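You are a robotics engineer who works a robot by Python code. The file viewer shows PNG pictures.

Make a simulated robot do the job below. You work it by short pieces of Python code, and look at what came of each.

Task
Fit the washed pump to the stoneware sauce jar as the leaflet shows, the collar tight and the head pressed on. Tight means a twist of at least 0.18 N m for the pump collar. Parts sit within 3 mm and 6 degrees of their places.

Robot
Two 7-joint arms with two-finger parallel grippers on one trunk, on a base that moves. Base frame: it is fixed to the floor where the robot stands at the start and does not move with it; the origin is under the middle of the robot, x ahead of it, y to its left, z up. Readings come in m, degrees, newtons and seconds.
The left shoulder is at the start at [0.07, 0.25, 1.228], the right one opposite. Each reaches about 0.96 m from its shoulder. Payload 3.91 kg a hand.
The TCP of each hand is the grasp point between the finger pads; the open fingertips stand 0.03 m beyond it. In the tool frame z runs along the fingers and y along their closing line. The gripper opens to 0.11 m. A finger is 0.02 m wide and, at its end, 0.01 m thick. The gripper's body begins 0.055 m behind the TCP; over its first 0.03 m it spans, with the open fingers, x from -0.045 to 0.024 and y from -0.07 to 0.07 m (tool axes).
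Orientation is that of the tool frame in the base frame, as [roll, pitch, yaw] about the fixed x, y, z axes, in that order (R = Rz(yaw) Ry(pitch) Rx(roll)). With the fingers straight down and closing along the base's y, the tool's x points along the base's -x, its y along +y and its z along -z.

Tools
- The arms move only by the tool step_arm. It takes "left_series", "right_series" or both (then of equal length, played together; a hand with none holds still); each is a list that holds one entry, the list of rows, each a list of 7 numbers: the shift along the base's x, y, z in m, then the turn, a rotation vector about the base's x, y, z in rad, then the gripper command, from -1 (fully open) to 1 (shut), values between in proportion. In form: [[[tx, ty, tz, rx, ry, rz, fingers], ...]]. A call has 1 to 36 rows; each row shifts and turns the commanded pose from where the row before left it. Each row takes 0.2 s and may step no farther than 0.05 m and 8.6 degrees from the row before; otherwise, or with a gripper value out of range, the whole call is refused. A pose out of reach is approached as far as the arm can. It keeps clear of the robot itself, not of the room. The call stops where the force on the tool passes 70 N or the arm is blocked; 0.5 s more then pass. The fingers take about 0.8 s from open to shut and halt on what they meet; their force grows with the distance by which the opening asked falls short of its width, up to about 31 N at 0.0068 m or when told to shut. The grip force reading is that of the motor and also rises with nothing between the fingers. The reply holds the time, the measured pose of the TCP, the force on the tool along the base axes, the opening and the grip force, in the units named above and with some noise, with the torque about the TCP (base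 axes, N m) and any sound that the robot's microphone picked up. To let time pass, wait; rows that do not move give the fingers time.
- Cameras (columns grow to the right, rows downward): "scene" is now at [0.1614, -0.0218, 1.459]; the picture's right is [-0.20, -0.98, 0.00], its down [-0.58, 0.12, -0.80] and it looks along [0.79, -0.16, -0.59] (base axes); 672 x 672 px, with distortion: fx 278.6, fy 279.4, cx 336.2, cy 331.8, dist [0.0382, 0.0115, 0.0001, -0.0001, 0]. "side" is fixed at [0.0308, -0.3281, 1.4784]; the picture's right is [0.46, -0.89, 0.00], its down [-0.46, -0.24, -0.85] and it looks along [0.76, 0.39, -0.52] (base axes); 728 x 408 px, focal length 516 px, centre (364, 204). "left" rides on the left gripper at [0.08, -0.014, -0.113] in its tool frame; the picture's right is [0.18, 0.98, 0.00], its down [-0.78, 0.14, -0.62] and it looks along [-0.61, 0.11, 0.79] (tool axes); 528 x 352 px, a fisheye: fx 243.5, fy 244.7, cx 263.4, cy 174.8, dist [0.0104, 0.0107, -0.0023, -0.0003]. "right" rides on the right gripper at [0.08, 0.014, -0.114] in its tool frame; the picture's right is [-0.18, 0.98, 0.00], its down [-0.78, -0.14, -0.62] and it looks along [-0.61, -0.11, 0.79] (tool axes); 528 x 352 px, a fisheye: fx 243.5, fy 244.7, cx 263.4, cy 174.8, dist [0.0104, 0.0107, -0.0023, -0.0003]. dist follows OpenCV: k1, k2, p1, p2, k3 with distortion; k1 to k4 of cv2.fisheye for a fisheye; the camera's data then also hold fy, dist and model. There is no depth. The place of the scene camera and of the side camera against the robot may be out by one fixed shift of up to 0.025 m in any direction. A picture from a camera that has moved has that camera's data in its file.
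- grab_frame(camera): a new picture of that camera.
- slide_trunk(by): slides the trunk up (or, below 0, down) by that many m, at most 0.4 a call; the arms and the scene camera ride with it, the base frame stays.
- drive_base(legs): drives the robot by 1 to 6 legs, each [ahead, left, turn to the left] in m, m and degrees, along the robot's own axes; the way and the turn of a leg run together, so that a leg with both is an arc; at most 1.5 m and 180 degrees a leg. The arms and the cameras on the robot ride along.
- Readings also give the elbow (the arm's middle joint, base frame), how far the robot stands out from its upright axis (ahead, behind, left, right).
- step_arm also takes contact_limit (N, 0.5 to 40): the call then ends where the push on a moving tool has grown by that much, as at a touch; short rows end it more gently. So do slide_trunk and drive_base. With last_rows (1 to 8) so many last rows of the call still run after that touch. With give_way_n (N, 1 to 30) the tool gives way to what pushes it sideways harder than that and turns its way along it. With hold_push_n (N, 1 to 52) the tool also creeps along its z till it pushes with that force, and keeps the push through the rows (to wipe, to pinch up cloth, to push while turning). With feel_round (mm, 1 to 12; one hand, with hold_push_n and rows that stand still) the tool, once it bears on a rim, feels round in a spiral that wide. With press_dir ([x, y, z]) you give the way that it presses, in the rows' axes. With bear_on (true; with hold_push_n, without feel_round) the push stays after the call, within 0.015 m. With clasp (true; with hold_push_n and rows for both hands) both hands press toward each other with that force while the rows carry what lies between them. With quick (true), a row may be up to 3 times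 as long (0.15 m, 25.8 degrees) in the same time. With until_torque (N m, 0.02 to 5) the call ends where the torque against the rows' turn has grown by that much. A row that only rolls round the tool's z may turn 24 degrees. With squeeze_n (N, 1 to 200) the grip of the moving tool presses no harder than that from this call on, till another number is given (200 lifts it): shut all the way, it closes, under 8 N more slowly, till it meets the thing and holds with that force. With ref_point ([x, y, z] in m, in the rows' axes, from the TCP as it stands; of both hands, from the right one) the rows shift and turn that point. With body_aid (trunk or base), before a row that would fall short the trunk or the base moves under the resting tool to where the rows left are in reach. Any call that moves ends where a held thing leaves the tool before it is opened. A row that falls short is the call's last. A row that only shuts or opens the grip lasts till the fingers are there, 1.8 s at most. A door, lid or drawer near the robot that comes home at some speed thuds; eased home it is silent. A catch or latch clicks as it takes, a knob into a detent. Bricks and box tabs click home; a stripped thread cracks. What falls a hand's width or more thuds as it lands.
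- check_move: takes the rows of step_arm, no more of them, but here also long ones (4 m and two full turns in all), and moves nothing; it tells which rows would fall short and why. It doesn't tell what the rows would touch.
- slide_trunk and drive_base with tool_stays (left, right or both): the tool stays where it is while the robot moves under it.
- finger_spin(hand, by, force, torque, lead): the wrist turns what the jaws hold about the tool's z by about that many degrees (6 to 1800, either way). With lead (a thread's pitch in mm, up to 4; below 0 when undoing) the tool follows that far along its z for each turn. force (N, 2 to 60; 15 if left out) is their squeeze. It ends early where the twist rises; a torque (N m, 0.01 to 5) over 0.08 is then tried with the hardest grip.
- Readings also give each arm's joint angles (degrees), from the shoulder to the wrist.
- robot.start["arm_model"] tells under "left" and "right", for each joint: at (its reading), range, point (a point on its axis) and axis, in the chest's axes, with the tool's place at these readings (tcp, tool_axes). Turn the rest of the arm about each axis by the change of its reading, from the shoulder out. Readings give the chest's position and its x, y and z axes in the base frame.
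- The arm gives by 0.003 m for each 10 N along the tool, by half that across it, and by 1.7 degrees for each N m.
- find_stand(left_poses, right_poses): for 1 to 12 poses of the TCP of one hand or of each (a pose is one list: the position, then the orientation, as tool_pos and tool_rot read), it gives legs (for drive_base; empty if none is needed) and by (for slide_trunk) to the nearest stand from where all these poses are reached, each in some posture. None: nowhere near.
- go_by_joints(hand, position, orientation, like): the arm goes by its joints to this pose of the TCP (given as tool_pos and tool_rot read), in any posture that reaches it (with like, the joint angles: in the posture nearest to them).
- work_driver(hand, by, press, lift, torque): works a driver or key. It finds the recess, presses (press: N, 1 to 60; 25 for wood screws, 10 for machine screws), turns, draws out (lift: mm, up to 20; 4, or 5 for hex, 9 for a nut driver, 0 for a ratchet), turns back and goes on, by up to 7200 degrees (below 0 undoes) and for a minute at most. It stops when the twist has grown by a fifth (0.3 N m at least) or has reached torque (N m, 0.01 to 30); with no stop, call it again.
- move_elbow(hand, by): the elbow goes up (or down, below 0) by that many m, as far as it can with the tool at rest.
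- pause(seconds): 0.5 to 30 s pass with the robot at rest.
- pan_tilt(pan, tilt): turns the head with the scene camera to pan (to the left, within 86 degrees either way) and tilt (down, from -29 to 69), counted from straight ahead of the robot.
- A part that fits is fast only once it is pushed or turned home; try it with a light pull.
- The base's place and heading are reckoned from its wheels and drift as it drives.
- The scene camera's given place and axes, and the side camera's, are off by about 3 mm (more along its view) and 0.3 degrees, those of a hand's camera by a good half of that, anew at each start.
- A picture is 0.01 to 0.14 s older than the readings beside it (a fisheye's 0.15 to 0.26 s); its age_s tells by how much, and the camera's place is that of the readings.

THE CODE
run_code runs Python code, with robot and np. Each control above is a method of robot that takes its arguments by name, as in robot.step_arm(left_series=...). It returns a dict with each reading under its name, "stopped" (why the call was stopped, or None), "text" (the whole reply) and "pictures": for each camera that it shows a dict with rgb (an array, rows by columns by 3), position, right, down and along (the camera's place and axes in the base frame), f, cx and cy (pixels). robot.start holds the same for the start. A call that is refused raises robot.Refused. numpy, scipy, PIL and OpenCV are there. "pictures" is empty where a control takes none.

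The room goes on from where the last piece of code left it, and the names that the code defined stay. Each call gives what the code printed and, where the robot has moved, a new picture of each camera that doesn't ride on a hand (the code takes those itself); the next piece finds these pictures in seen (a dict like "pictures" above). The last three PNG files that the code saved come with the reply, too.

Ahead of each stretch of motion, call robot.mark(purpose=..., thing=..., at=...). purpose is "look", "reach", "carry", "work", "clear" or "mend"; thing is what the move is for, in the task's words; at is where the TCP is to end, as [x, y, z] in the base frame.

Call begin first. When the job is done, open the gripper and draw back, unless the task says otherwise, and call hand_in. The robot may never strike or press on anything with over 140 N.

Request:
begin()

```text
The code runs in /workdir/runs/start0.
t: 0.0
left_tool_pos: [0.6612, 0.2233, 1.1715]
left_tool_rot: [-180.0, -0.1, -180.0]
left_force: [0.7, -0.4, 0.4]
left_torque: [0.0, 0.0, 0.02]
left_gripper_width: 0.11
left_grip_force: 0.0
left_joint angles: [92.3, 35.9, -73.2, 83.3, -90.4, 108.2, -132.4]
left_elbow: [0.3997, 0.467, 1.2485]
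right_tool_pos: [0.4684, -0.2598, 1.2577]
right_tool_rot: [-180.0, -0.1, 180.0]
right_force: [0.1, 0.4, -0.2]
right_torque: [-0.01, 0.02, 0.0]
right_gripper_width: 0.1099
right_grip_force: 0.1
right_joint angles: [101.3, 53.0, -67.3, 114.5, -69.2, 115.2, -112.5]
right_elbow: [0.3195, -0.5582, 1.2869]
trunk travel left (down, up): [-0.663, 0.277]
robot x, y, heading: [0.0037, -0.0002, 0.1]
stands out: [0.717, 0.29, 0.552, 0.639]
chest position: [0.0039, 0.0003, 1.227]
chest axes: [[1.0, 0.0, -0.0041], [0.0, 1.0, 0.0003], [0.0041, -0.0003, 1.0]]
head pan, tilt: [-11.4, 36.2]
at 0 s; pictures: scene, side
```

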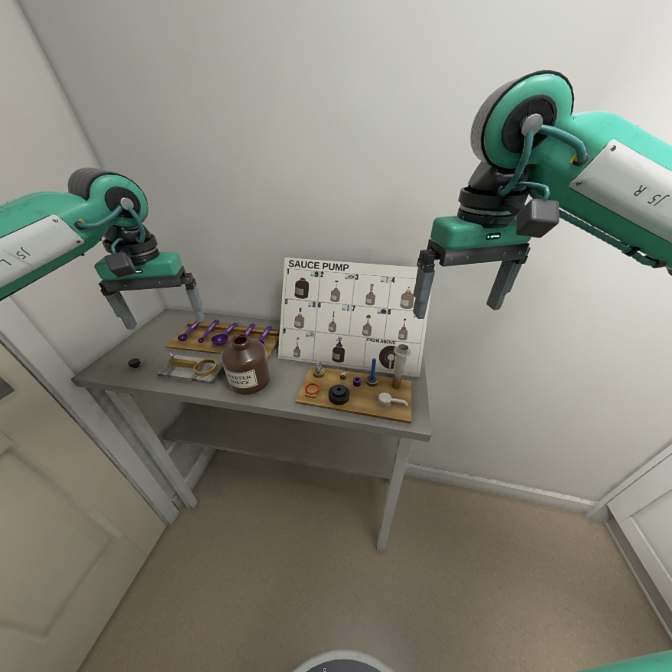

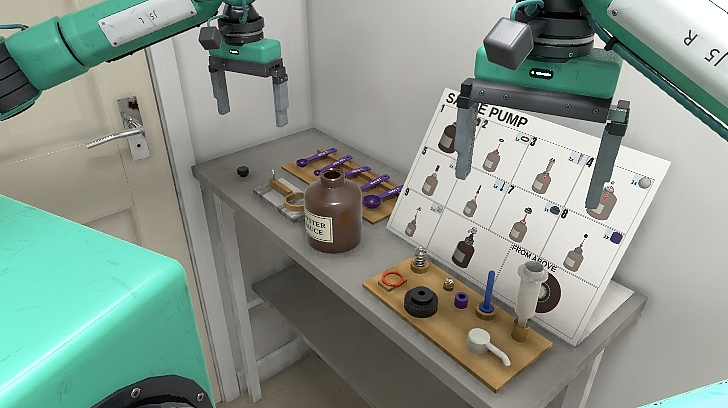

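```python
from PIL import Image
import cv2
print(robot.start.keys())
print(robot.start['text'])
P={}
for c in ['scene','side','left','right']:
    r=robot.grab_frame(camera=c)
    p=r['pictures'][c]; P[c]=p
    print(c,{k:(v if k!='rgb' else v.shape) for k,v in p.items()})
    Image.fromarray(p['rgb']).save(f'{c}0.png')
def crop(img,box,s,name):
    im=Image.fromarray(img).crop(box); im=im.resize((im.width*s,im.height*s),Image.BICUBIC); im.save(name)
crop(P['scene']['rgb'],(270,250,440,430),6,'a.png')
print(robot.start['arm_model'])
```

```text
dict_keys(['stopped', 'text', 't', 'left_tool_pos', 'left_tool_rot', 'left_force', 'left_torque', 'left_gripper_width', 'left_grip_force', 'left_joint angles', 'left_elbow', 'right_tool_pos', 'right_tool_rot', 'right_force', 'right_torque', 'right_gripper_width', 'right_grip_force', 'right_joint angles', 'right_elbow', 'trunk travel left (down, up)', 'robot x, y, heading', 'stands out', 'chest position', 'chest axes', 'head pan, tilt', 'pictures', 'arm_model'])
t: 0.0
left_tool_pos: [0.6612, 0.2233, 1.1715]
left_tool_rot: [-180.0, -0.1, -180.0]
left_force: [0.7, -0.4, 0.4]
left_torque: [0.0, 0.0, 0.02]
left_gripper_width: 0.11
left_grip_force: 0.0
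left_joint angles: [92.3, 35.9, -73.2, 83.3, -90.4, 108.2, -132.4]
left_elbow: [0.3997, 0.467, 1.2485]
right_tool_pos: [0.4684, -0.2598, 1.2577]
right_tool_rot: [-180.0, -0.1, 180.0]
right_force: [0.1, 0.4, -0.2]
right_torque: [-0.01, 0.02, 0.0]
right_gripper_width: 0.1099
right_grip_force: 0.1
right_joint angles: [101.3, 53.0, -67.3, 114.5, -69.2, 115.2, -112.5]
right_elbow: [0.3195, -0.5582, 1.2869]
trunk travel left (down, up): [-0.663, 0.277]
robot x, y, heading: [0.0037, -0.0002, 0.1]
stands out: [0.717, 0.29, 0.552, 0.639]
chest position: [0.0039, 0.0003, 1.227]
chest axes: [[1.0, 0.0, -0.0041], [0.0, 1.0, 0.0003], [0.0041, -0.0003, 1.0]]
head pan, tilt: [-11.4, 36.2]
scene {'position': array([ 0.1614, -0.0218,  1.459 ]), 'right': array([-1.980e-01, -9.802e-01,  5.000e-04]), 'down': array([-0.5821,  0.1172, -0.8047]), 'along': array([ 0.7887, -0.1596, -0.5937]), 'f': 278.6, 'cx': 336.2, 'cy': 331.8, 'fy': 279.4, 'dist': array([ 0.0382,  0.0115,  0.0001, -0.0001,  0.    ]), 'model': 'radial', 'age_s': 0.017, 'rgb': (672, 672, 3)}
side {'position': array([ 0.0308, -0.3281,  1.4784]), 'right': array([ 0.4582, -0.8889,  0.    ]), 'down': array([-0.4622, -0.2382, -0.8542]), 'along': array([ 0.7593,  0.3913, -0.52  ]), 'f': 516.4, 'cx': 364.0, 'cy': 204.0, 'age_s': 0.067, 'rgb': (408, 728, 3)}
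left {'position': array([0.5809, 0.2083, 1.284 ]), 'right': array([-1.789e-01,  9.839e-01, -5.000e-04]), 'down': array([0.7759, 0.1414, 0.6148]), 'along': array([ 0.605 ,  0.1096, -0.7887]), 'f': 243.5, 'cx': 263.4, 'cy': 174.8, 'fy': 244.7, 'dist': array([ 0.0104,  0.0107, -0.0023, -0.0003]), 'model': 'fisheye', 'age_s': 0.177, 'rgb': (352, 528, 3)}
right {'position': array([ 0.3889, -0.2451,  1.371 ]), 'right': array([1.783e-01, 9.840e-01, 3.000e-04]), 'down': array([ 0.7758, -0.1408,  0.6151]), 'along': array([ 0.6053, -0.1094, -0.7885]), 'f': 243.5, 'cx': 263.4, 'cy': 174.8, 'fy': 244.7, 'dist': array([ 0.0104,  0.0107, -0.0023, -0.0003]), 'model': 'fisheye', 'age_s': 0.248, 'rgb': (352, 528, 3)}
{'left': {'at': [92.34, 35.95, -73.19, 83.31, -90.35, 108.16, -132.43], 'range': [[-66.0, 170.0], [-23.0, 147.0], [-147.0, 147.0], [2.0, 144.0], [-164.0, 164.0], [-115.0, 115.0], [-172.0, 172.0]], 'point': [[0.065, 0.1748, 0.0005], [0.065, 0.2504, 0.0005], [0.162, 0.3208, 0.0049], [0.3995, 0.4697, 0.0213], [0.4899, 0.4001, 0.0587], [0.6506, 0.2237, 0.1384], [0.651, 0.2237, 0.0834]], 'axis': [[0.0, -1.0, 0.0003], [-0.0449, 0.0003, 0.999], [-0.8087, -0.5871, -0.0362], [0.2126, -0.2344, -0.9486], [-0.6389, 0.7012, -0.3165], [0.738, 0.6748, 0.0051], [-0.0072, 0.0002, 1.0]], 'slides': [False, False, False, False, False, False, False], 'tcp': [0.652, 0.2237, -0.0516], 'tool_axes': [[-1.0, -0.0001, -0.0072], [-0.0001, 1.0, -0.0002], [0.0072, -0.0002, -1.0]]}, 'right': {'at': [101.3, 53.02, -67.34, 114.46, -69.23, 115.18, -112.5], 'range': [[-66.0, 170.0], [-23.0, 147.0], [-147.0, 147.0], [2.0, 144.0], [-164.0, 164.0], [-115.0, 115.0], [-172.0, 172.0]], 'point': [[0.065, -0.174, 0.0007], [0.065, -0.2496, 0.0007], [0.1357, -0.3455, 0.0151], [0.3137, -0.558, 0.0594], [0.3704, -0.469,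 0.1165], [0.4568, -0.2586, 0.2241], [0.4572, -0.2586, 0.1691]], 'axis': [[0.0, -1.0, 0.0003], [0.1999, -0.0003, -0.9798], [0.5894, -0.7988, 0.1205], [-0.486, -0.2315, 0.8428], [0.3433, 0.8362, 0.4277], [-0.9239, 0.3827, -0.0067], [0.0071, -0.0004, -1.0]], 'slides': [False, False, False, False, False, False, False], 'tcp': [0.4581, -0.2586, 0.0341], 'tool_axes': [[-1.0, 0.0, -0.0071], [0.0, 1.0, -0.0004], [0.0071, -0.0004, -1.0]]}}
at 0 s; pictures: left0.png, right0.png, a.png
```

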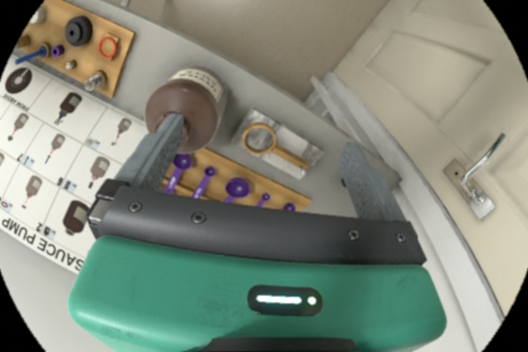

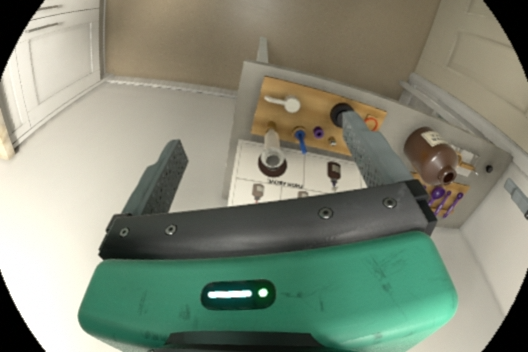

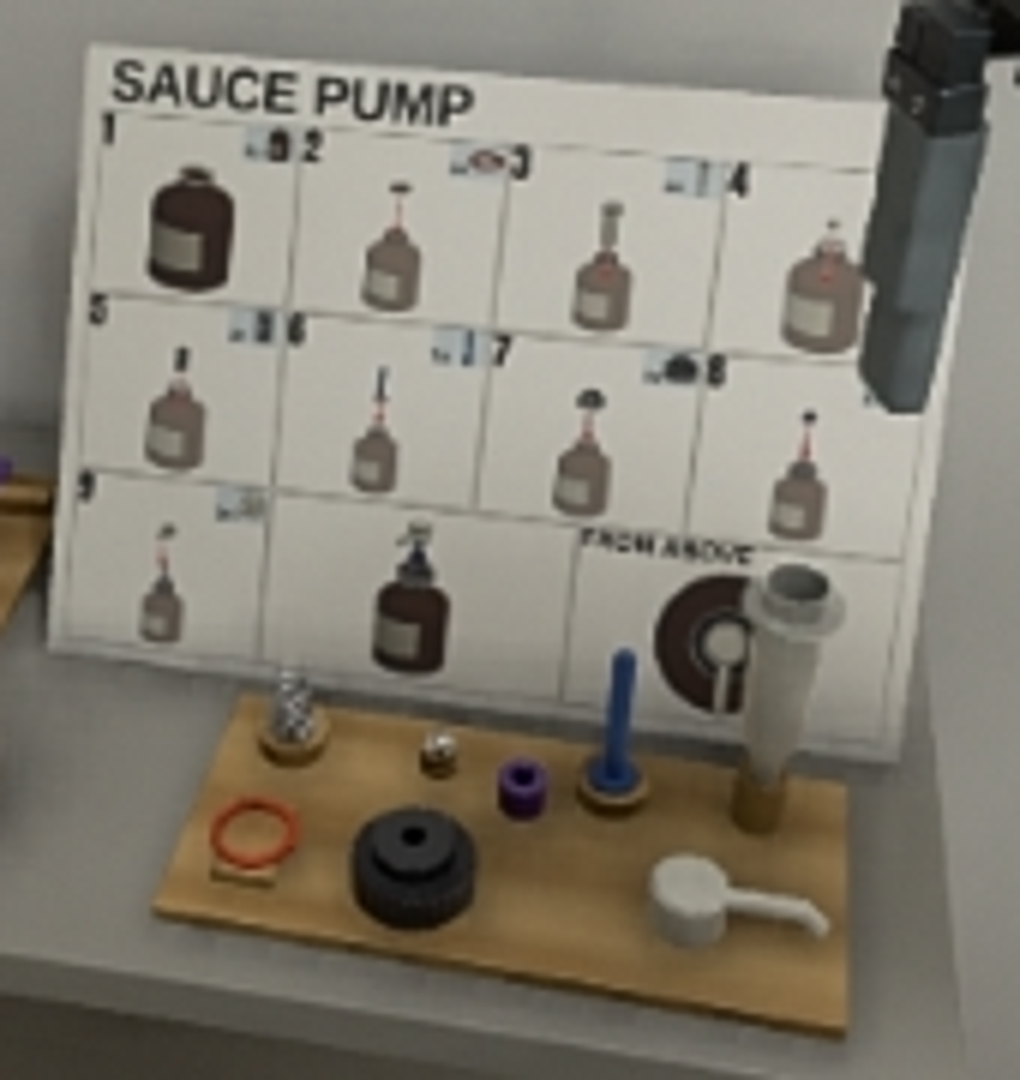

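```python
def grab(c,n=6):
    acc=[]
    for i in range(n):
        p=robot.grab_frame(camera=c)['pictures'][c]; acc.append(p['rgb'].astype(float))
    p=dict(p); p['rgb']=np.clip(np.mean(acc,0),0,255).round().astype(np.uint8); return p
def crop(img,box,s,name):
    im=Image.fromarray(img).crop(box); im=im.resize((int(im.width*s),int(im.height*s)),Image.LANCZOS); im.save(name)
for c in ['scene','side','left','right']: P[c]=grab(c,8)
crop(P['side']['rgb'],(350,230,580,408),6,'a.png')
crop(P['side']['rgb'],(380,80,680,350),4,'b.png')
crop(P['side']['rgb'],(270,140,410,270),7,'c.png')
print(robot.grab_frame(camera='side')['text'])
```

```text
taken
at 0 s; pictures: a.png, b.png, c.png
```

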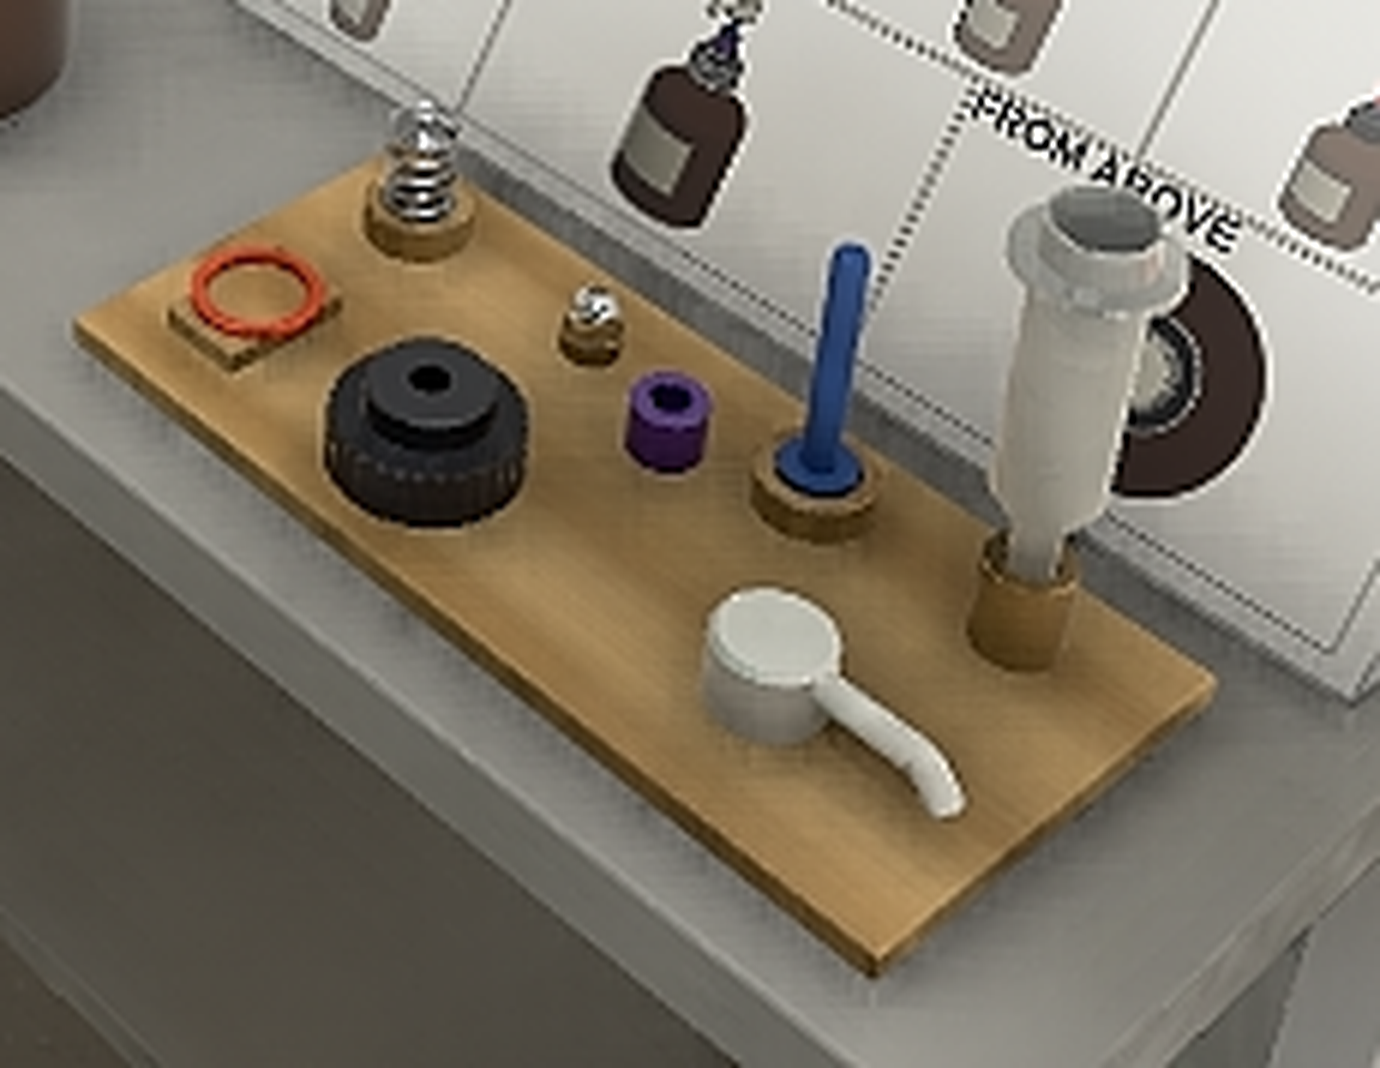

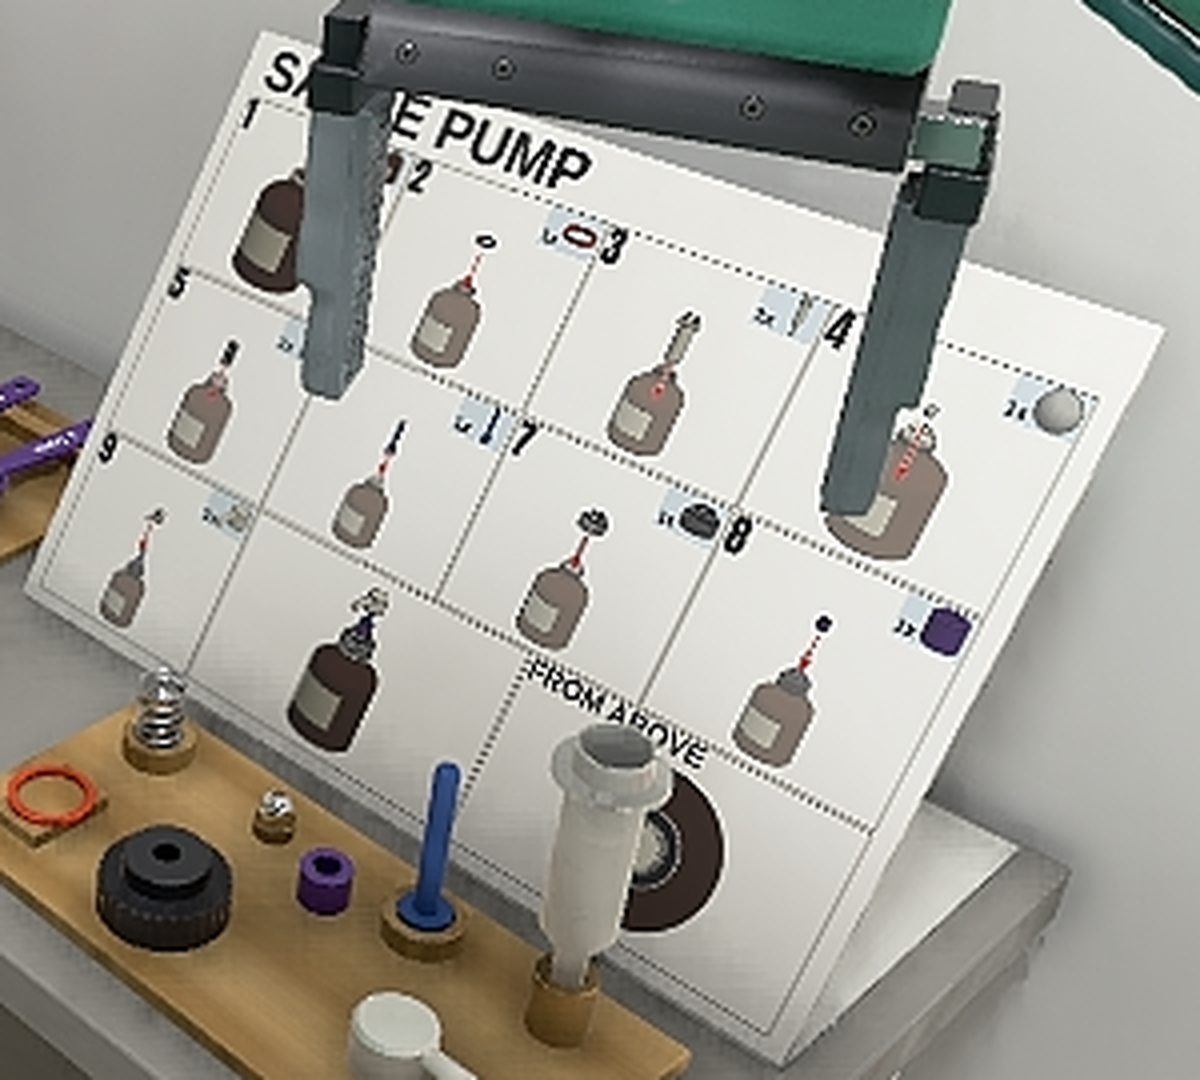

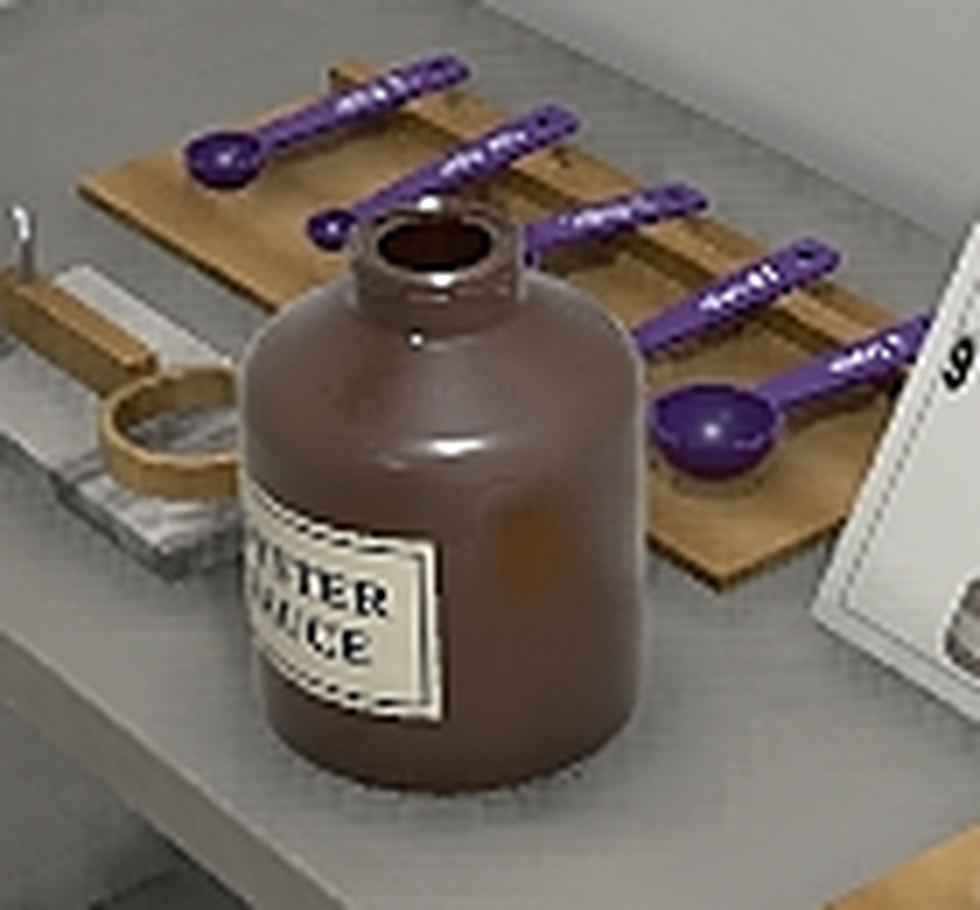

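```python
crop(P['scene']['rgb'],(285,335,425,430),9,'a.png')
crop(P['right']['rgb'],(240,60,470,210),6,'b.png')
crop(P['left']['rgb'],(0,0,240,180),5,'c.png')
from scipy.spatial.transform import Rotation as Rot
def ray(p,u,v):
    fy=p.get('fy',p['f'])
    K=np.array([[p['f'],0,p['cx']],[0,fy,p['cy']],[0,0,1.]])
    pt=np.array([[[u,v]]],float)
    m=p.get('model')
    if m=='fisheye': x,y=cv2.fisheye.undistortPoints(pt,K,np.array(p['dist'],float).reshape(4,1))[0,0]
    elif m=='radial': x,y=cv2.undistortPoints(pt,K,np.array(p['dist'],float))[0,0]
    else: x,y=(u-p['cx'])/p['f'],(v-p['cy'])/fy
    d=x*np.array(p['right'])+y*np.array(p['down'])+np.array(p['along'])
    return np.array(p['position'],float),d/np.linalg.norm(d)
def proj(p,X):
    X=np.atleast_2d(np.array(X,float))-np.array(p['position'])
    C=np.stack([X@np.array(p['right']),X@np.array(p['down']),X@np.array(p['along'])],1)
    x=C[:,0]/C[:,2]; y=C[:,1]/C[:,2]; m=p.get('model'); fy=p.get('fy',p['f'])
    if m=='fisheye':
        k=p['dist']; rr=np.hypot(C[:,0],C[:,1])+1e-12; th=np.arctan2(rr,C[:,2])
        td=th*(1+k[0]*th**2+k[1]*th**4+k[2]*th**6+k[3]*th**8); x=C[:,0]/rr*td; y=C[:,1]/rr*td
    elif m=='radial':
        k1,k2,p1,p2,k3=p['dist']; r2=x*x+y*y; f=1+k1*r2+k2*r2**2+k3*r2**3
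        x,y=x*f+2*p1*x*y+p2*(r2+2*x*x), y*f+p1*(r2+2*y*y)+2*p2*x*y
    return np.stack([p['f']*x+p['cx'],fy*y+p['cy']],1)
def tri(obs):
    A=np.zeros((3,3));b=np.zeros(3);R=[]
    for p,u,v in obs:
        o,d=ray(p,u,v); M=np.eye(3)-np.outer(d,d); A+=M;b+=M@o;R.append((o,M))
    X=np.linalg.solve(A,b)
    return X,[round(float(np.linalg.norm(M@(X-o))),4) for o,M in R]
def onz(p,u,v,z):
    o,d=ray(p,u,v); return o+d*(z-o[2])/d[2]
np.set_printoptions(precision=4,suppress=True)
```

```text
at 0 s; pictures: a.png, b.png, c.png
```

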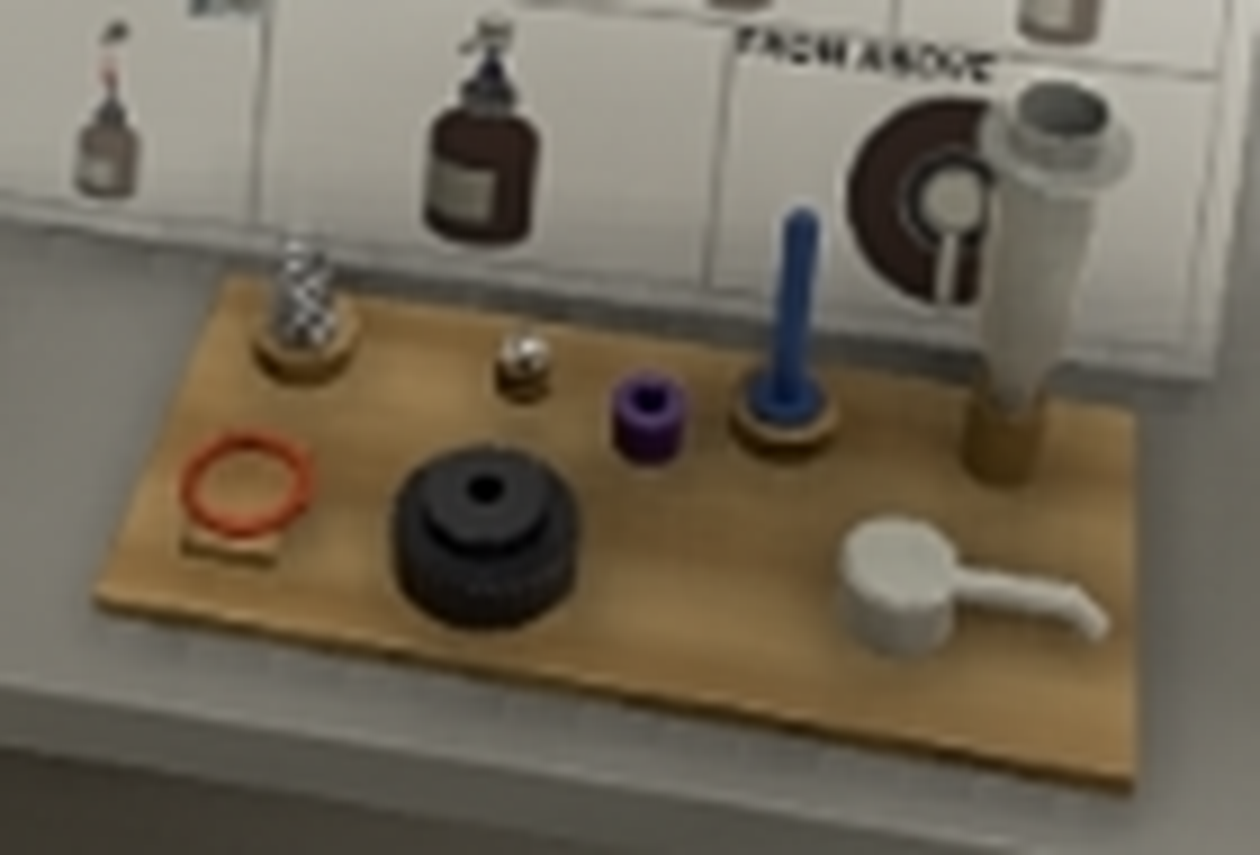

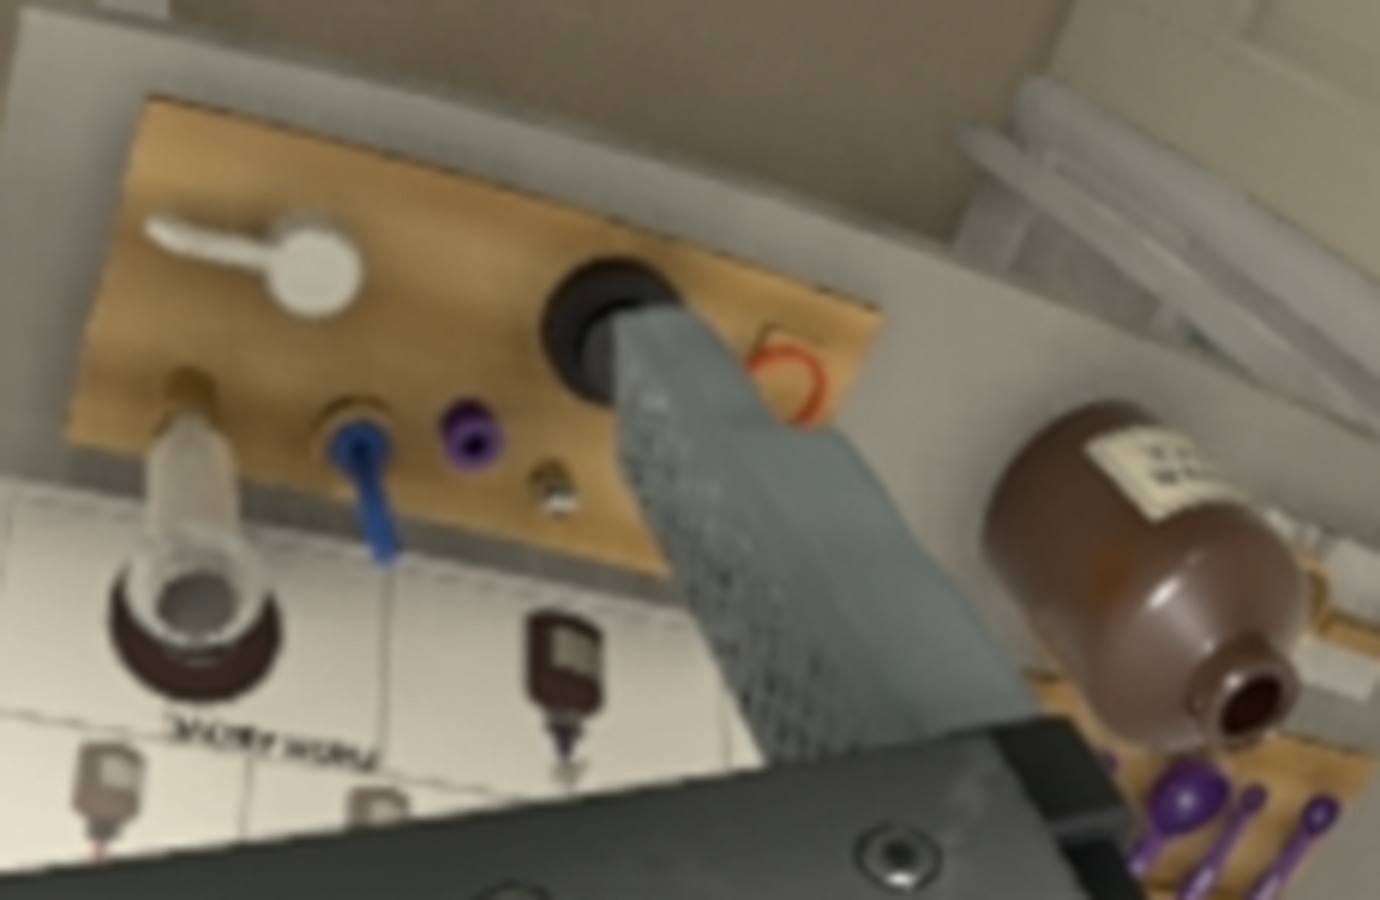

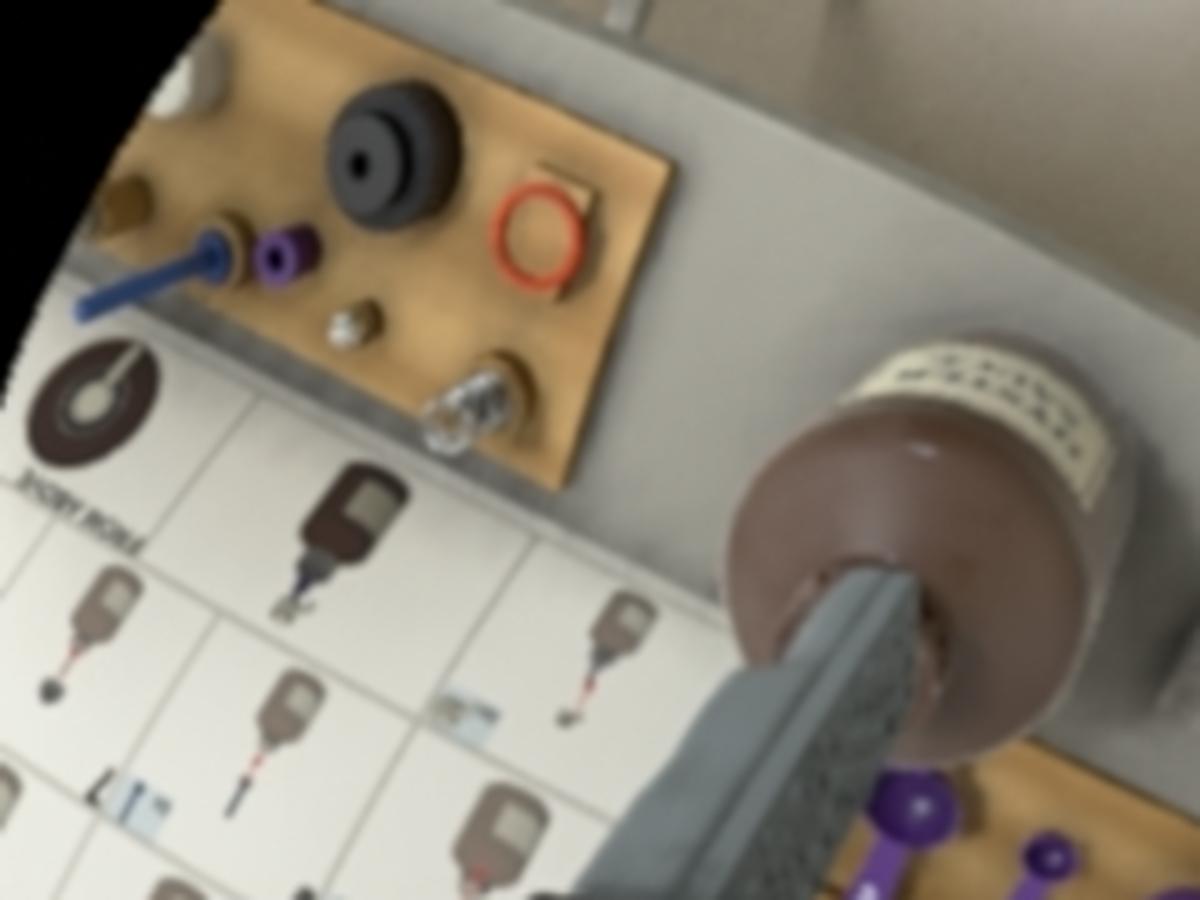

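```python
def S(U,V): return (285+U/9-.5,335+V/9-.5)
def D(U,V): return (350+U/6-.5,230+V/6-.5)
def Rr(U,V): return (240+U/6-.5,60+V/6-.5)
def L(U,V): return (U/5-.5,V/5-.5)
obs={
 'b_nl':dict(scene=S(95,592),side=D(74,320),right=Rr(882,316),left=L(672,164)),
 'b_nr':dict(scene=S(1135,777),side=D(876,960),right=Rr(148,100)),
 'b_fr':dict(scene=S(1135,412),side=D(1215,680),right=Rr(68,438)),
 'b_fl':dict(scene=S(230,281),left=L(562,490)),
 'ring':dict(scene=S(247,485),side=D(258,291),left=L(538,236),right=Rr(785,388)),
 'collar':dict(scene=S(486,488),side=D(430,378),left=L(358,163)),
 'sleeve':dict(scene=S(649,399),side=D(668,397),left=L(274,258),right=Rr(474,443)),
 'ball':dict(scene=S(524,354),side=D(594,307),left=L(346,329),right=Rr(559,498)),
 'stem':dict(scene=S(802,217),side=D(851,252),left=L(83,312),right=Rr(386,553)),
 'barrel':dict(scene=S(1063,110),side=D(1103,219),right=Rr(197,603)),
 'head':dict(scene=S(899,560),side=D(773,635),right=Rr(314,272)),
 'spout':dict(scene=S(1098,630),side=D(947,806),right=Rr(158,229)),
 'jar':dict(scene=(239.8,339.5),side=(270+436/7-.5,140+243/7-.5),right=Rr(1252,702)),
}
from scipy.optimize import least_squares
names=list(obs)
X0=np.array([tri([(P[c],*uv) for c,uv in obs[n].items()])[0] for n in names])
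cams=['scene','side','left','right']
def adj(p,d):
    q=dict(p); R=Rot.from_rotvec(d[3:]).as_matrix(); q['position']=np.array(p['position'])+d[:3]
    for k in ['right','down','along']: q[k]=R@np.array(p[k])
    return q
def res(x):
    X=x[24:].reshape(-1,3); r=[]
    for i,c in enumerate(cams):
        d=x[6*i:6*i+6]; q=adj(P[c],d)
        r+=list(d[:3]/(0.015 if i<2 else 0.002))+list(d[3:]/np.radians(.3 if i<2 else .2))
        for j,n in enumerate(names):
            if c in obs[n]: r+=list((proj(q,X[j])[0]-obs[n][c])/0.4)
    return np.array(r)
s=least_squares(res,np.r_[np.zeros(24),X0.ravel()])
print(s.cost); print(s.x[:24].reshape(4,6))
for n,X,x0 in zip(names,s.x[24:].reshape(-1,3),X0): print(n,X,x0)
PA={c:adj(P[c],s.x[6*i:6*i+6]) for i,c in enumerate(cams)}
crop(P['scene']['rgb'],(205,320,290,405),11,'a.png')
```

```text
11.800101083829956
[[-0.0132  0.0092 -0.006   0.0019 -0.0006  0.0007]
 [-0.0149  0.0023 -0.0074  0.0034  0.0017  0.0013]
 [ 0.0002 -0.0006 -0.0005  0.0004  0.0001 -0.0006]
 [ 0.0003  0.0004  0.0008 -0.0017 -0.0005  0.0004]]
b_nl [ 0.6315 -0.001   0.8872] [ 0.6341 -0.0063  0.8976]
b_nr [ 0.5173 -0.267   0.8854] [ 0.5122 -0.2686  0.9158]
b_fr [ 0.6391 -0.3199  0.8865] [ 0.6276 -0.3189  0.9173]
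b_fl [ 0.7555 -0.0553  0.884 ] [ 0.7608 -0.061   0.8874]
ring [ 0.6535 -0.0481  0.8992] [ 0.6554 -0.0526  0.9091]
collar [ 0.6218 -0.1135  0.9172] [ 0.6279 -0.1183  0.9259]
sleeve [ 0.6553 -0.1702  0.9069] [ 0.6574 -0.1736  0.9165]
ball [ 0.6853 -0.1386  0.9037] [ 0.6873 -0.1422  0.9129]
stem [ 0.6544 -0.2122  0.9724] [ 0.6564 -0.2152  0.981 ]
barrel [ 0.6278 -0.2724  1.0234] [ 0.6169 -0.2736  1.0476]
head [ 0.5791 -0.2213  0.9106] [ 0.5705 -0.225   0.9403]
spout [ 0.559  -0.2714  0.896 ] [ 0.5517 -0.273   0.9257]
jar [0.7357 0.1152 1.0232] [0.7202 0.0957 1.0463]
at 0 s; pictures: a.png
```

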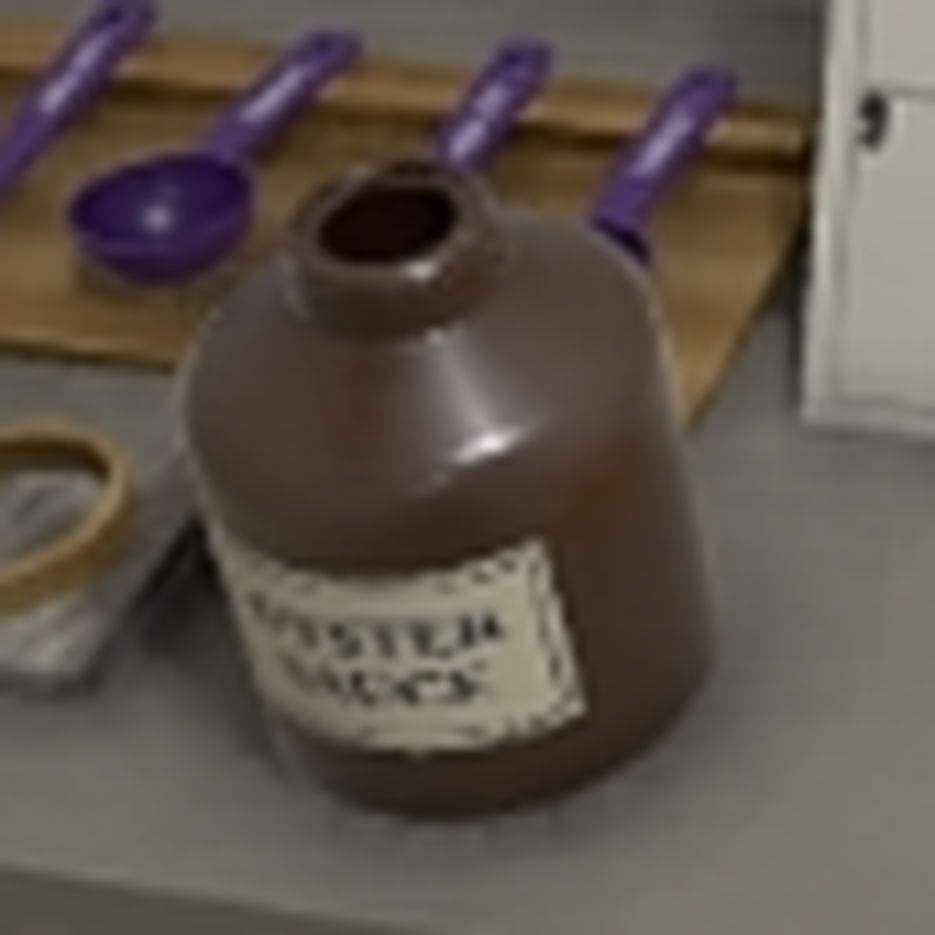

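```python
F=dict(zip(names,s.x[24:].reshape(-1,3)))
def B(U,V): return (380+U/4-.5,80+V/4-.5)
def A6(U,V): return (270+U/6-.5,250+V/6-.5)
print('leaf TL',tri([(PA['side'],*B(263,30)),(PA['scene'],*A6(90,45))]))
print('leaf BL',tri([(PA['side'],*B(22,592)),(PA['scene'],*A6(48,650))]))
print('leaf BR',tri([(PA['side'],*B(778,1068)),(PA['scene'],*A6(897,762))]))
for uv in [(431,435),(72,379),(166,310),(425,365)]: print('bench',onz(PA['scene'],*uv,0.88))
print('base front',onz(PA['scene'],343,651,0.25),onz(PA['scene'],343,651,0.0))
def circ(c,r,n=90):
    t=np.linspace(0,2*np.pi,n); return np.array(c)+r*np.stack([np.cos(t),np.sin(t),0*t],1)
def overlay(p,curves,box,s,name=None,gamma=1.0):
    im=Image.fromarray(p['rgb']).crop(box); im=np.array(im.resize((im.width*s,im.height*s),Image.BICUBIC))
    if gamma!=1: im=(255*(im/255.)**gamma).astype(np.uint8)
    for X in curves:
        uv=(proj(p,X)+.5-np.array(box[:2]))*s
        for q in uv:
            if np.all(np.abs(q)<5000): cv2.circle(im,(int(round(q[0])),int(round(q[1]))),1,(0,255,0),-1)
    if name: Image.fromarray(im).save(name)
    return im
J=F['jar']
overlay(PA['side'],[circ(J,.0155,40),circ(J,.022,40),circ([J[0],J[1],.882],.055),circ([J[0],J[1],.975],.055)],(280,150,390,265),8,'a.png')
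def at(n,z): return [F[n][0],F[n][1],z]
cv=[circ(F['ring'],.0195,40),circ(at('collar',.886),.027,50),circ(at('collar',.906),.027,50),circ(F['collar'],.017,40),circ(F['sleeve'],.011,30),circ(at('sleeve',.886),.011,30),circ(F['barrel'],.014,30),circ(at('barrel',1.011),.02,40),circ(F['head'],.016,40),circ(at('head',.886),.016,40),circ(at('stem',.90),.0115,30),circ(F['ball'],.007,20)]
overlay(PA['side'],cv,(360,235,560,395),7,'b.png')
Y=156.7
poses=[[.6535,-.048,.927,180,0,Y],[.7357,.115,1.055,180,0,Y],[.7357,.115,1.2,180,0,Y],[.628,-.272,1.04,180,0,Y],[.579,-.221,.92,180,0,Y+90]]
print(robot.find_stand(right_poses=poses)['text'])
print(robot.find_stand(left_poses=poses)['text'])
```

```text
leaf TL (array([ 0.9465, -0.0194,  1.1452]), [0.0004, 0.0004])
leaf BL (array([0.807 , 0.0377, 0.886 ]), [0.0003, 0.0003])
leaf BR (array([ 0.6512, -0.351 ,  0.883 ]), [0.0006, 0.0006])
bench [ 0.4772 -0.2996  0.88  ]
bench [0.8417 0.5852 0.88  ]
bench [1.1767 0.4436 0.88  ]
bench [ 0.6951 -0.3909  0.88  ]
base front [ 0.2782 -0.0563  0.25  ] [ 0.3052 -0.0654  0.    ]
legs: [[0.15, 0.075, 0.0]]
by: 0.0
legs: [[0.075, -0.15, 0.0]]
by: 0.0
at 0 s; pictures: scene, side, a.png, b.png
```

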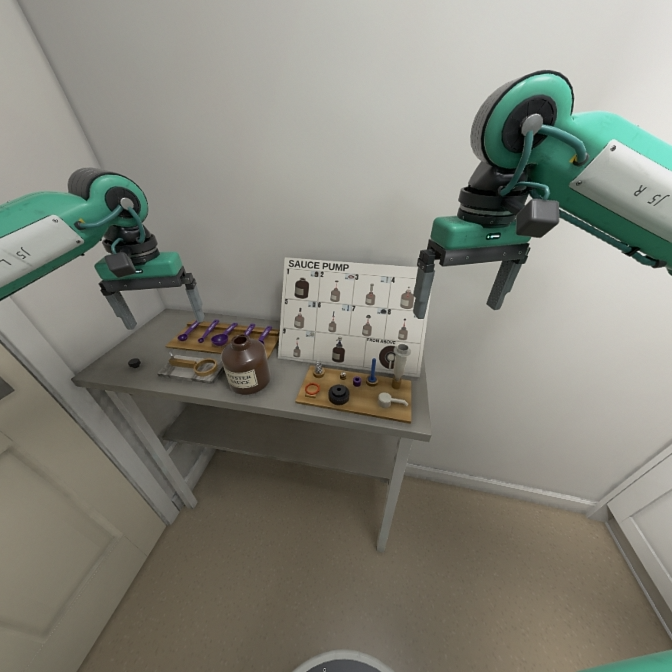

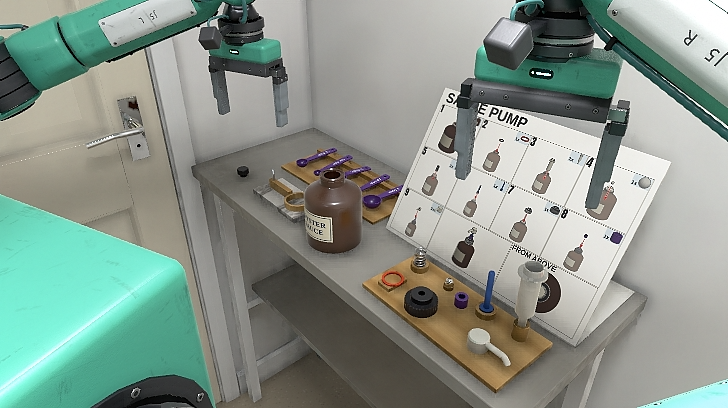

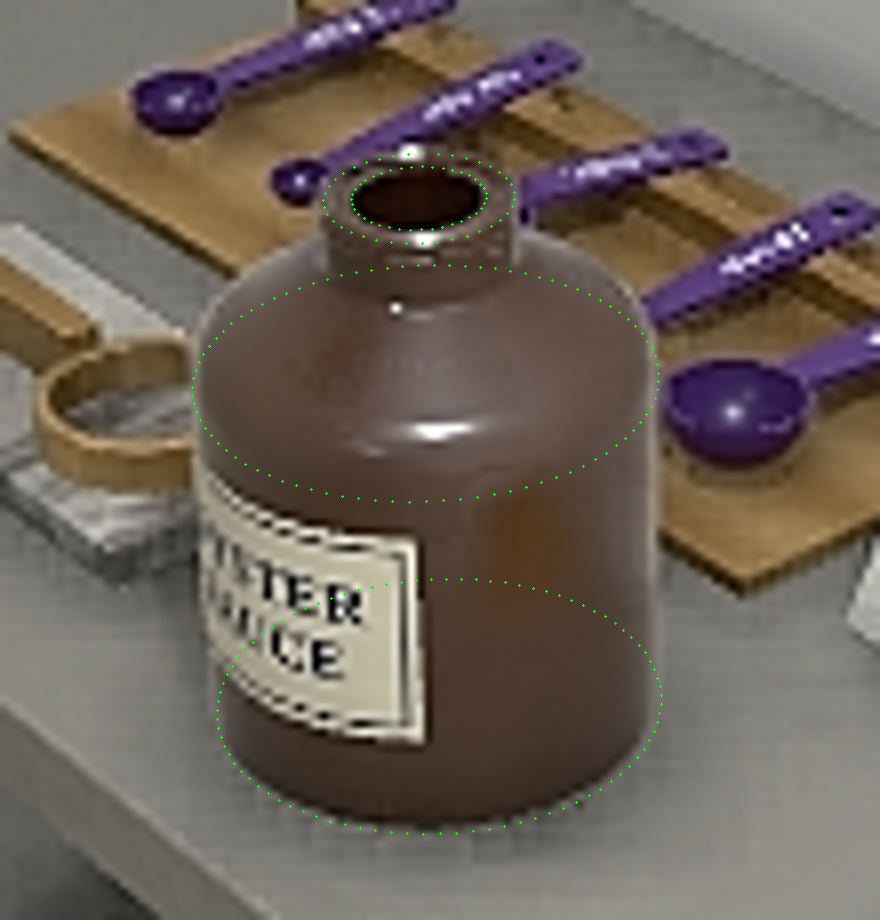

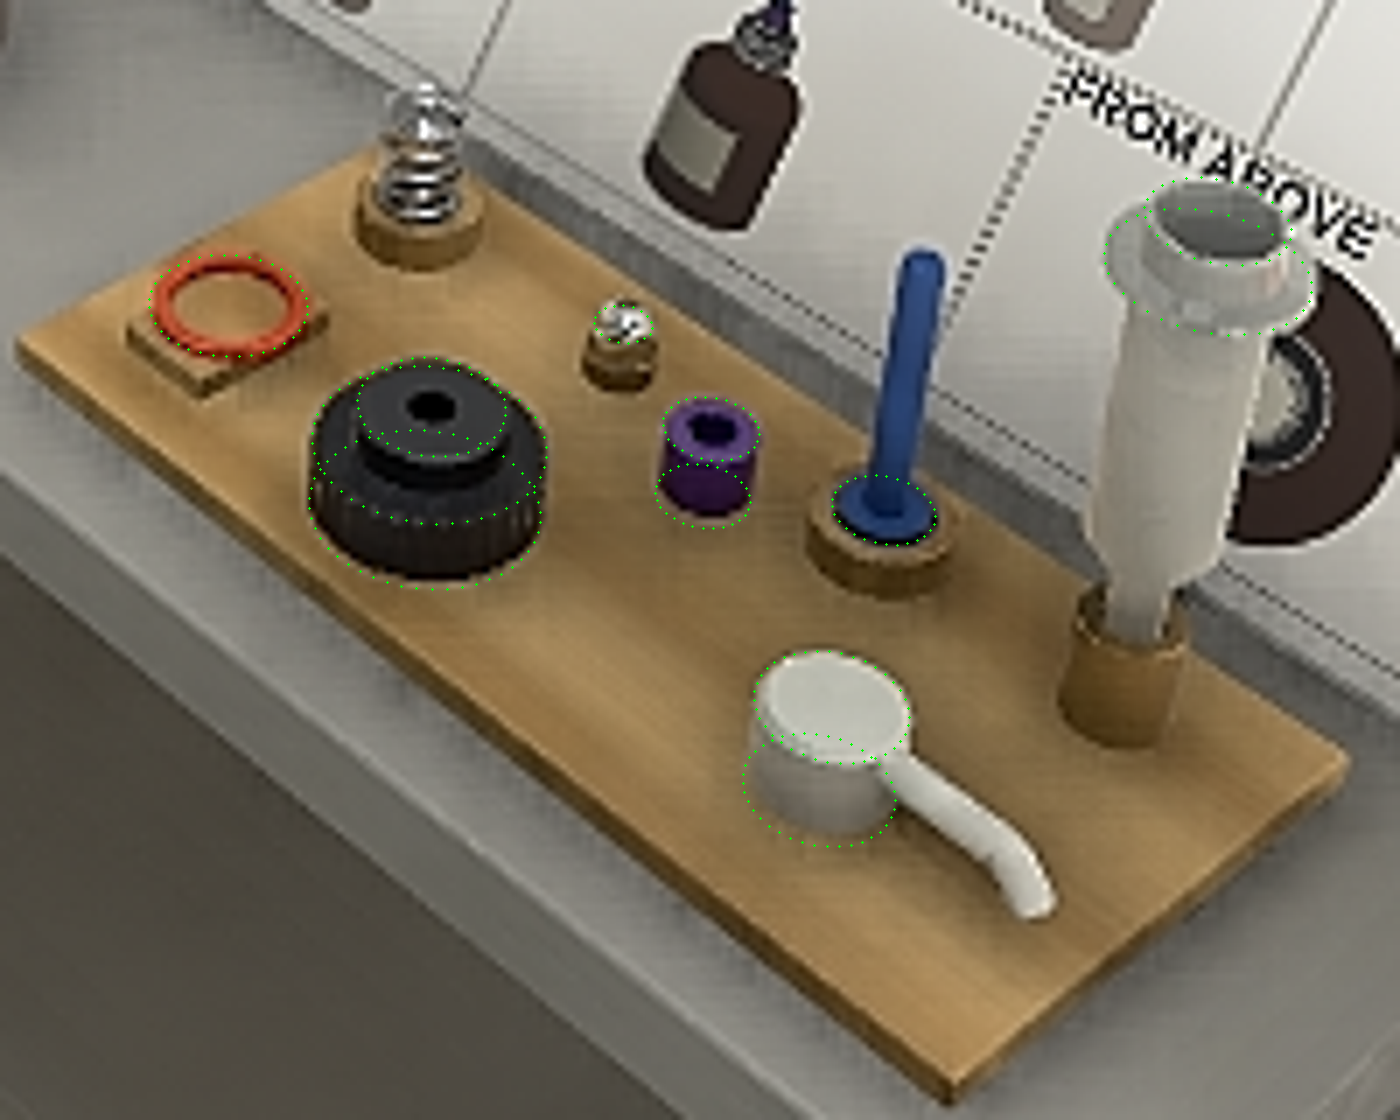

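```python
n_=np.array([np.cos(np.radians(-23)),np.sin(np.radians(-23)),0]); l_=np.array([-n_[1],n_[0],0]); z_=np.array([0,0,1.])
X,e=tri([(PA['side'],88,145),(PA['left'],503,135)]);print('handle end',X,e,X@l_,X@n_)
X,e=tri([(PA['side'],133,128),(PA['left'],470,189)]);print('plate',X,e,X@l_,X@n_)
AM=robot.start['arm_model']
def fk(hand,q,chest,cax):
    m=AM[hand]; R=np.eye(3); t=np.zeros(3); pts=[]
    for i in range(7):
        a=np.array(m['axis'][i]); a=a/np.linalg.norm(a); p=np.array(m['point'][i]); pts.append(R@p+t)
        Ri=Rot.from_rotvec(a*np.radians(q[i]-m['at'][i])).as_matrix()
        t=R@(p-Ri@p)+t; R=R@Ri
    C=np.array(cax).T
    return C@(R@np.array(m['tcp'])+t)+chest, C@R@np.array(m['tool_axes']).T, [C@p+chest for p in pts]
def ik(hand,pos,R,q0,chest,cax):
    rg=np.array(AM[hand]['range'])
    def f(q):
        p,Rr_,_=fk(hand,q,chest,cax); return np.r_[(p-pos)*1000,Rot.from_matrix(Rr_@R.T).as_rotvec()*300,(q-q0)*0.01]
    s=least_squares(f,np.clip(q0,rg[:,0]+.1,rg[:,1]-.1),bounds=(rg[:,0],rg[:,1])); return s.x,np.abs(s.fun[:6]).max()
def RM(rpy): return Rot.from_euler('xyz',rpy,degrees=True).as_matrix()
st=robot.start; ch=np.array(st['chest position'])+[.15,.075,0]; cax=st['chest axes']
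q=np.array(st['right_joint angles'])
for p in poses:
    q,e=ik('right',np.array(p[:3]),RM(p[3:]),q,ch,cax); print(q.round(),round(e,2),fk('right',q,ch,cax)[2][3])
az=np.radians(-103); dn=np.radians(20)
zt=np.array([np.cos(az)*np.cos(dn),np.sin(az)*np.cos(dn),-np.sin(dn)]); xt=np.array([np.sin(az),-np.cos(az),0]); RL=np.stack([xt,np.cross(zt,xt),zt],1)
CL=np.array([.735,.405,1.10]); PL=CL-RL@np.array([.08,-.014,-.113]); print(PL,RL,np.linalg.norm((PL+.03*zt-J)[:2]))
q,e=ik('left',PL,RL,np.array(st['left_joint angles']),ch,cax); pts=fk('left',q,ch,cax)[2]; print(q.round(),e,pts[3],pts[3]@l_,pts[5],pts[5]@l_)
R0=RM(st['left_tool_rot']); pl=dict(P['left']); pl['position']=CL
for k in ['right','down','along']: pl[k]=RL@R0.T@P['left'][k]
print(proj(pl,[J,J+[0,0,.13],J-[0,0,.14]]))
```

```text
handle end [0.6246 0.6385 1.0183] [0.0002, 0.0002] 0.8317886213850204 0.32542476858187064
plate [0.7557 0.6612 1.0044] [0.0023, 0.0023] 0.9039227931666073 0.43728240663431134
[  72.   37.  -85.  112. -106.   90.  -82.] 0.0 [ 0.5343 -0.3988  1.1247]
[ 84.  11. -79.  86. -97.  99. -83.] 0.0 [ 0.6137 -0.2305  1.1897]
[ 95.   8. -72.  80. -88. 109. -84.] 0.0 [ 0.6152 -0.214   1.2694]
[  80.   69.  -78.  120.  -92.   94. -107.] 0.0 [ 0.3757 -0.542   1.2034]
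[ 118.   51. -147.  129. -101.   53. -172.] 9.44 [ 0.4566 -0.4786  1.3337]
[0.7901 0.2882 1.0482] [[-0.9744  0.0769 -0.2114]
 [ 0.225   0.3333 -0.9156]
 [ 0.     -0.9397 -0.342 ]] 0.15332463886041864
[  54.   40.  -43.   75.  -53.   87. -167.] 0.0013216328405192994 [0.4817 0.5716 1.0515] 0.7143497659473566 [0.8303 0.4622 1.1132] 0.7498435913774402
[[233.3963  62.61  ]
 [121.1698  62.9008]
 [329.4598  73.854 ]]
at 0 s; pictures: none, as the robot has not moved
```

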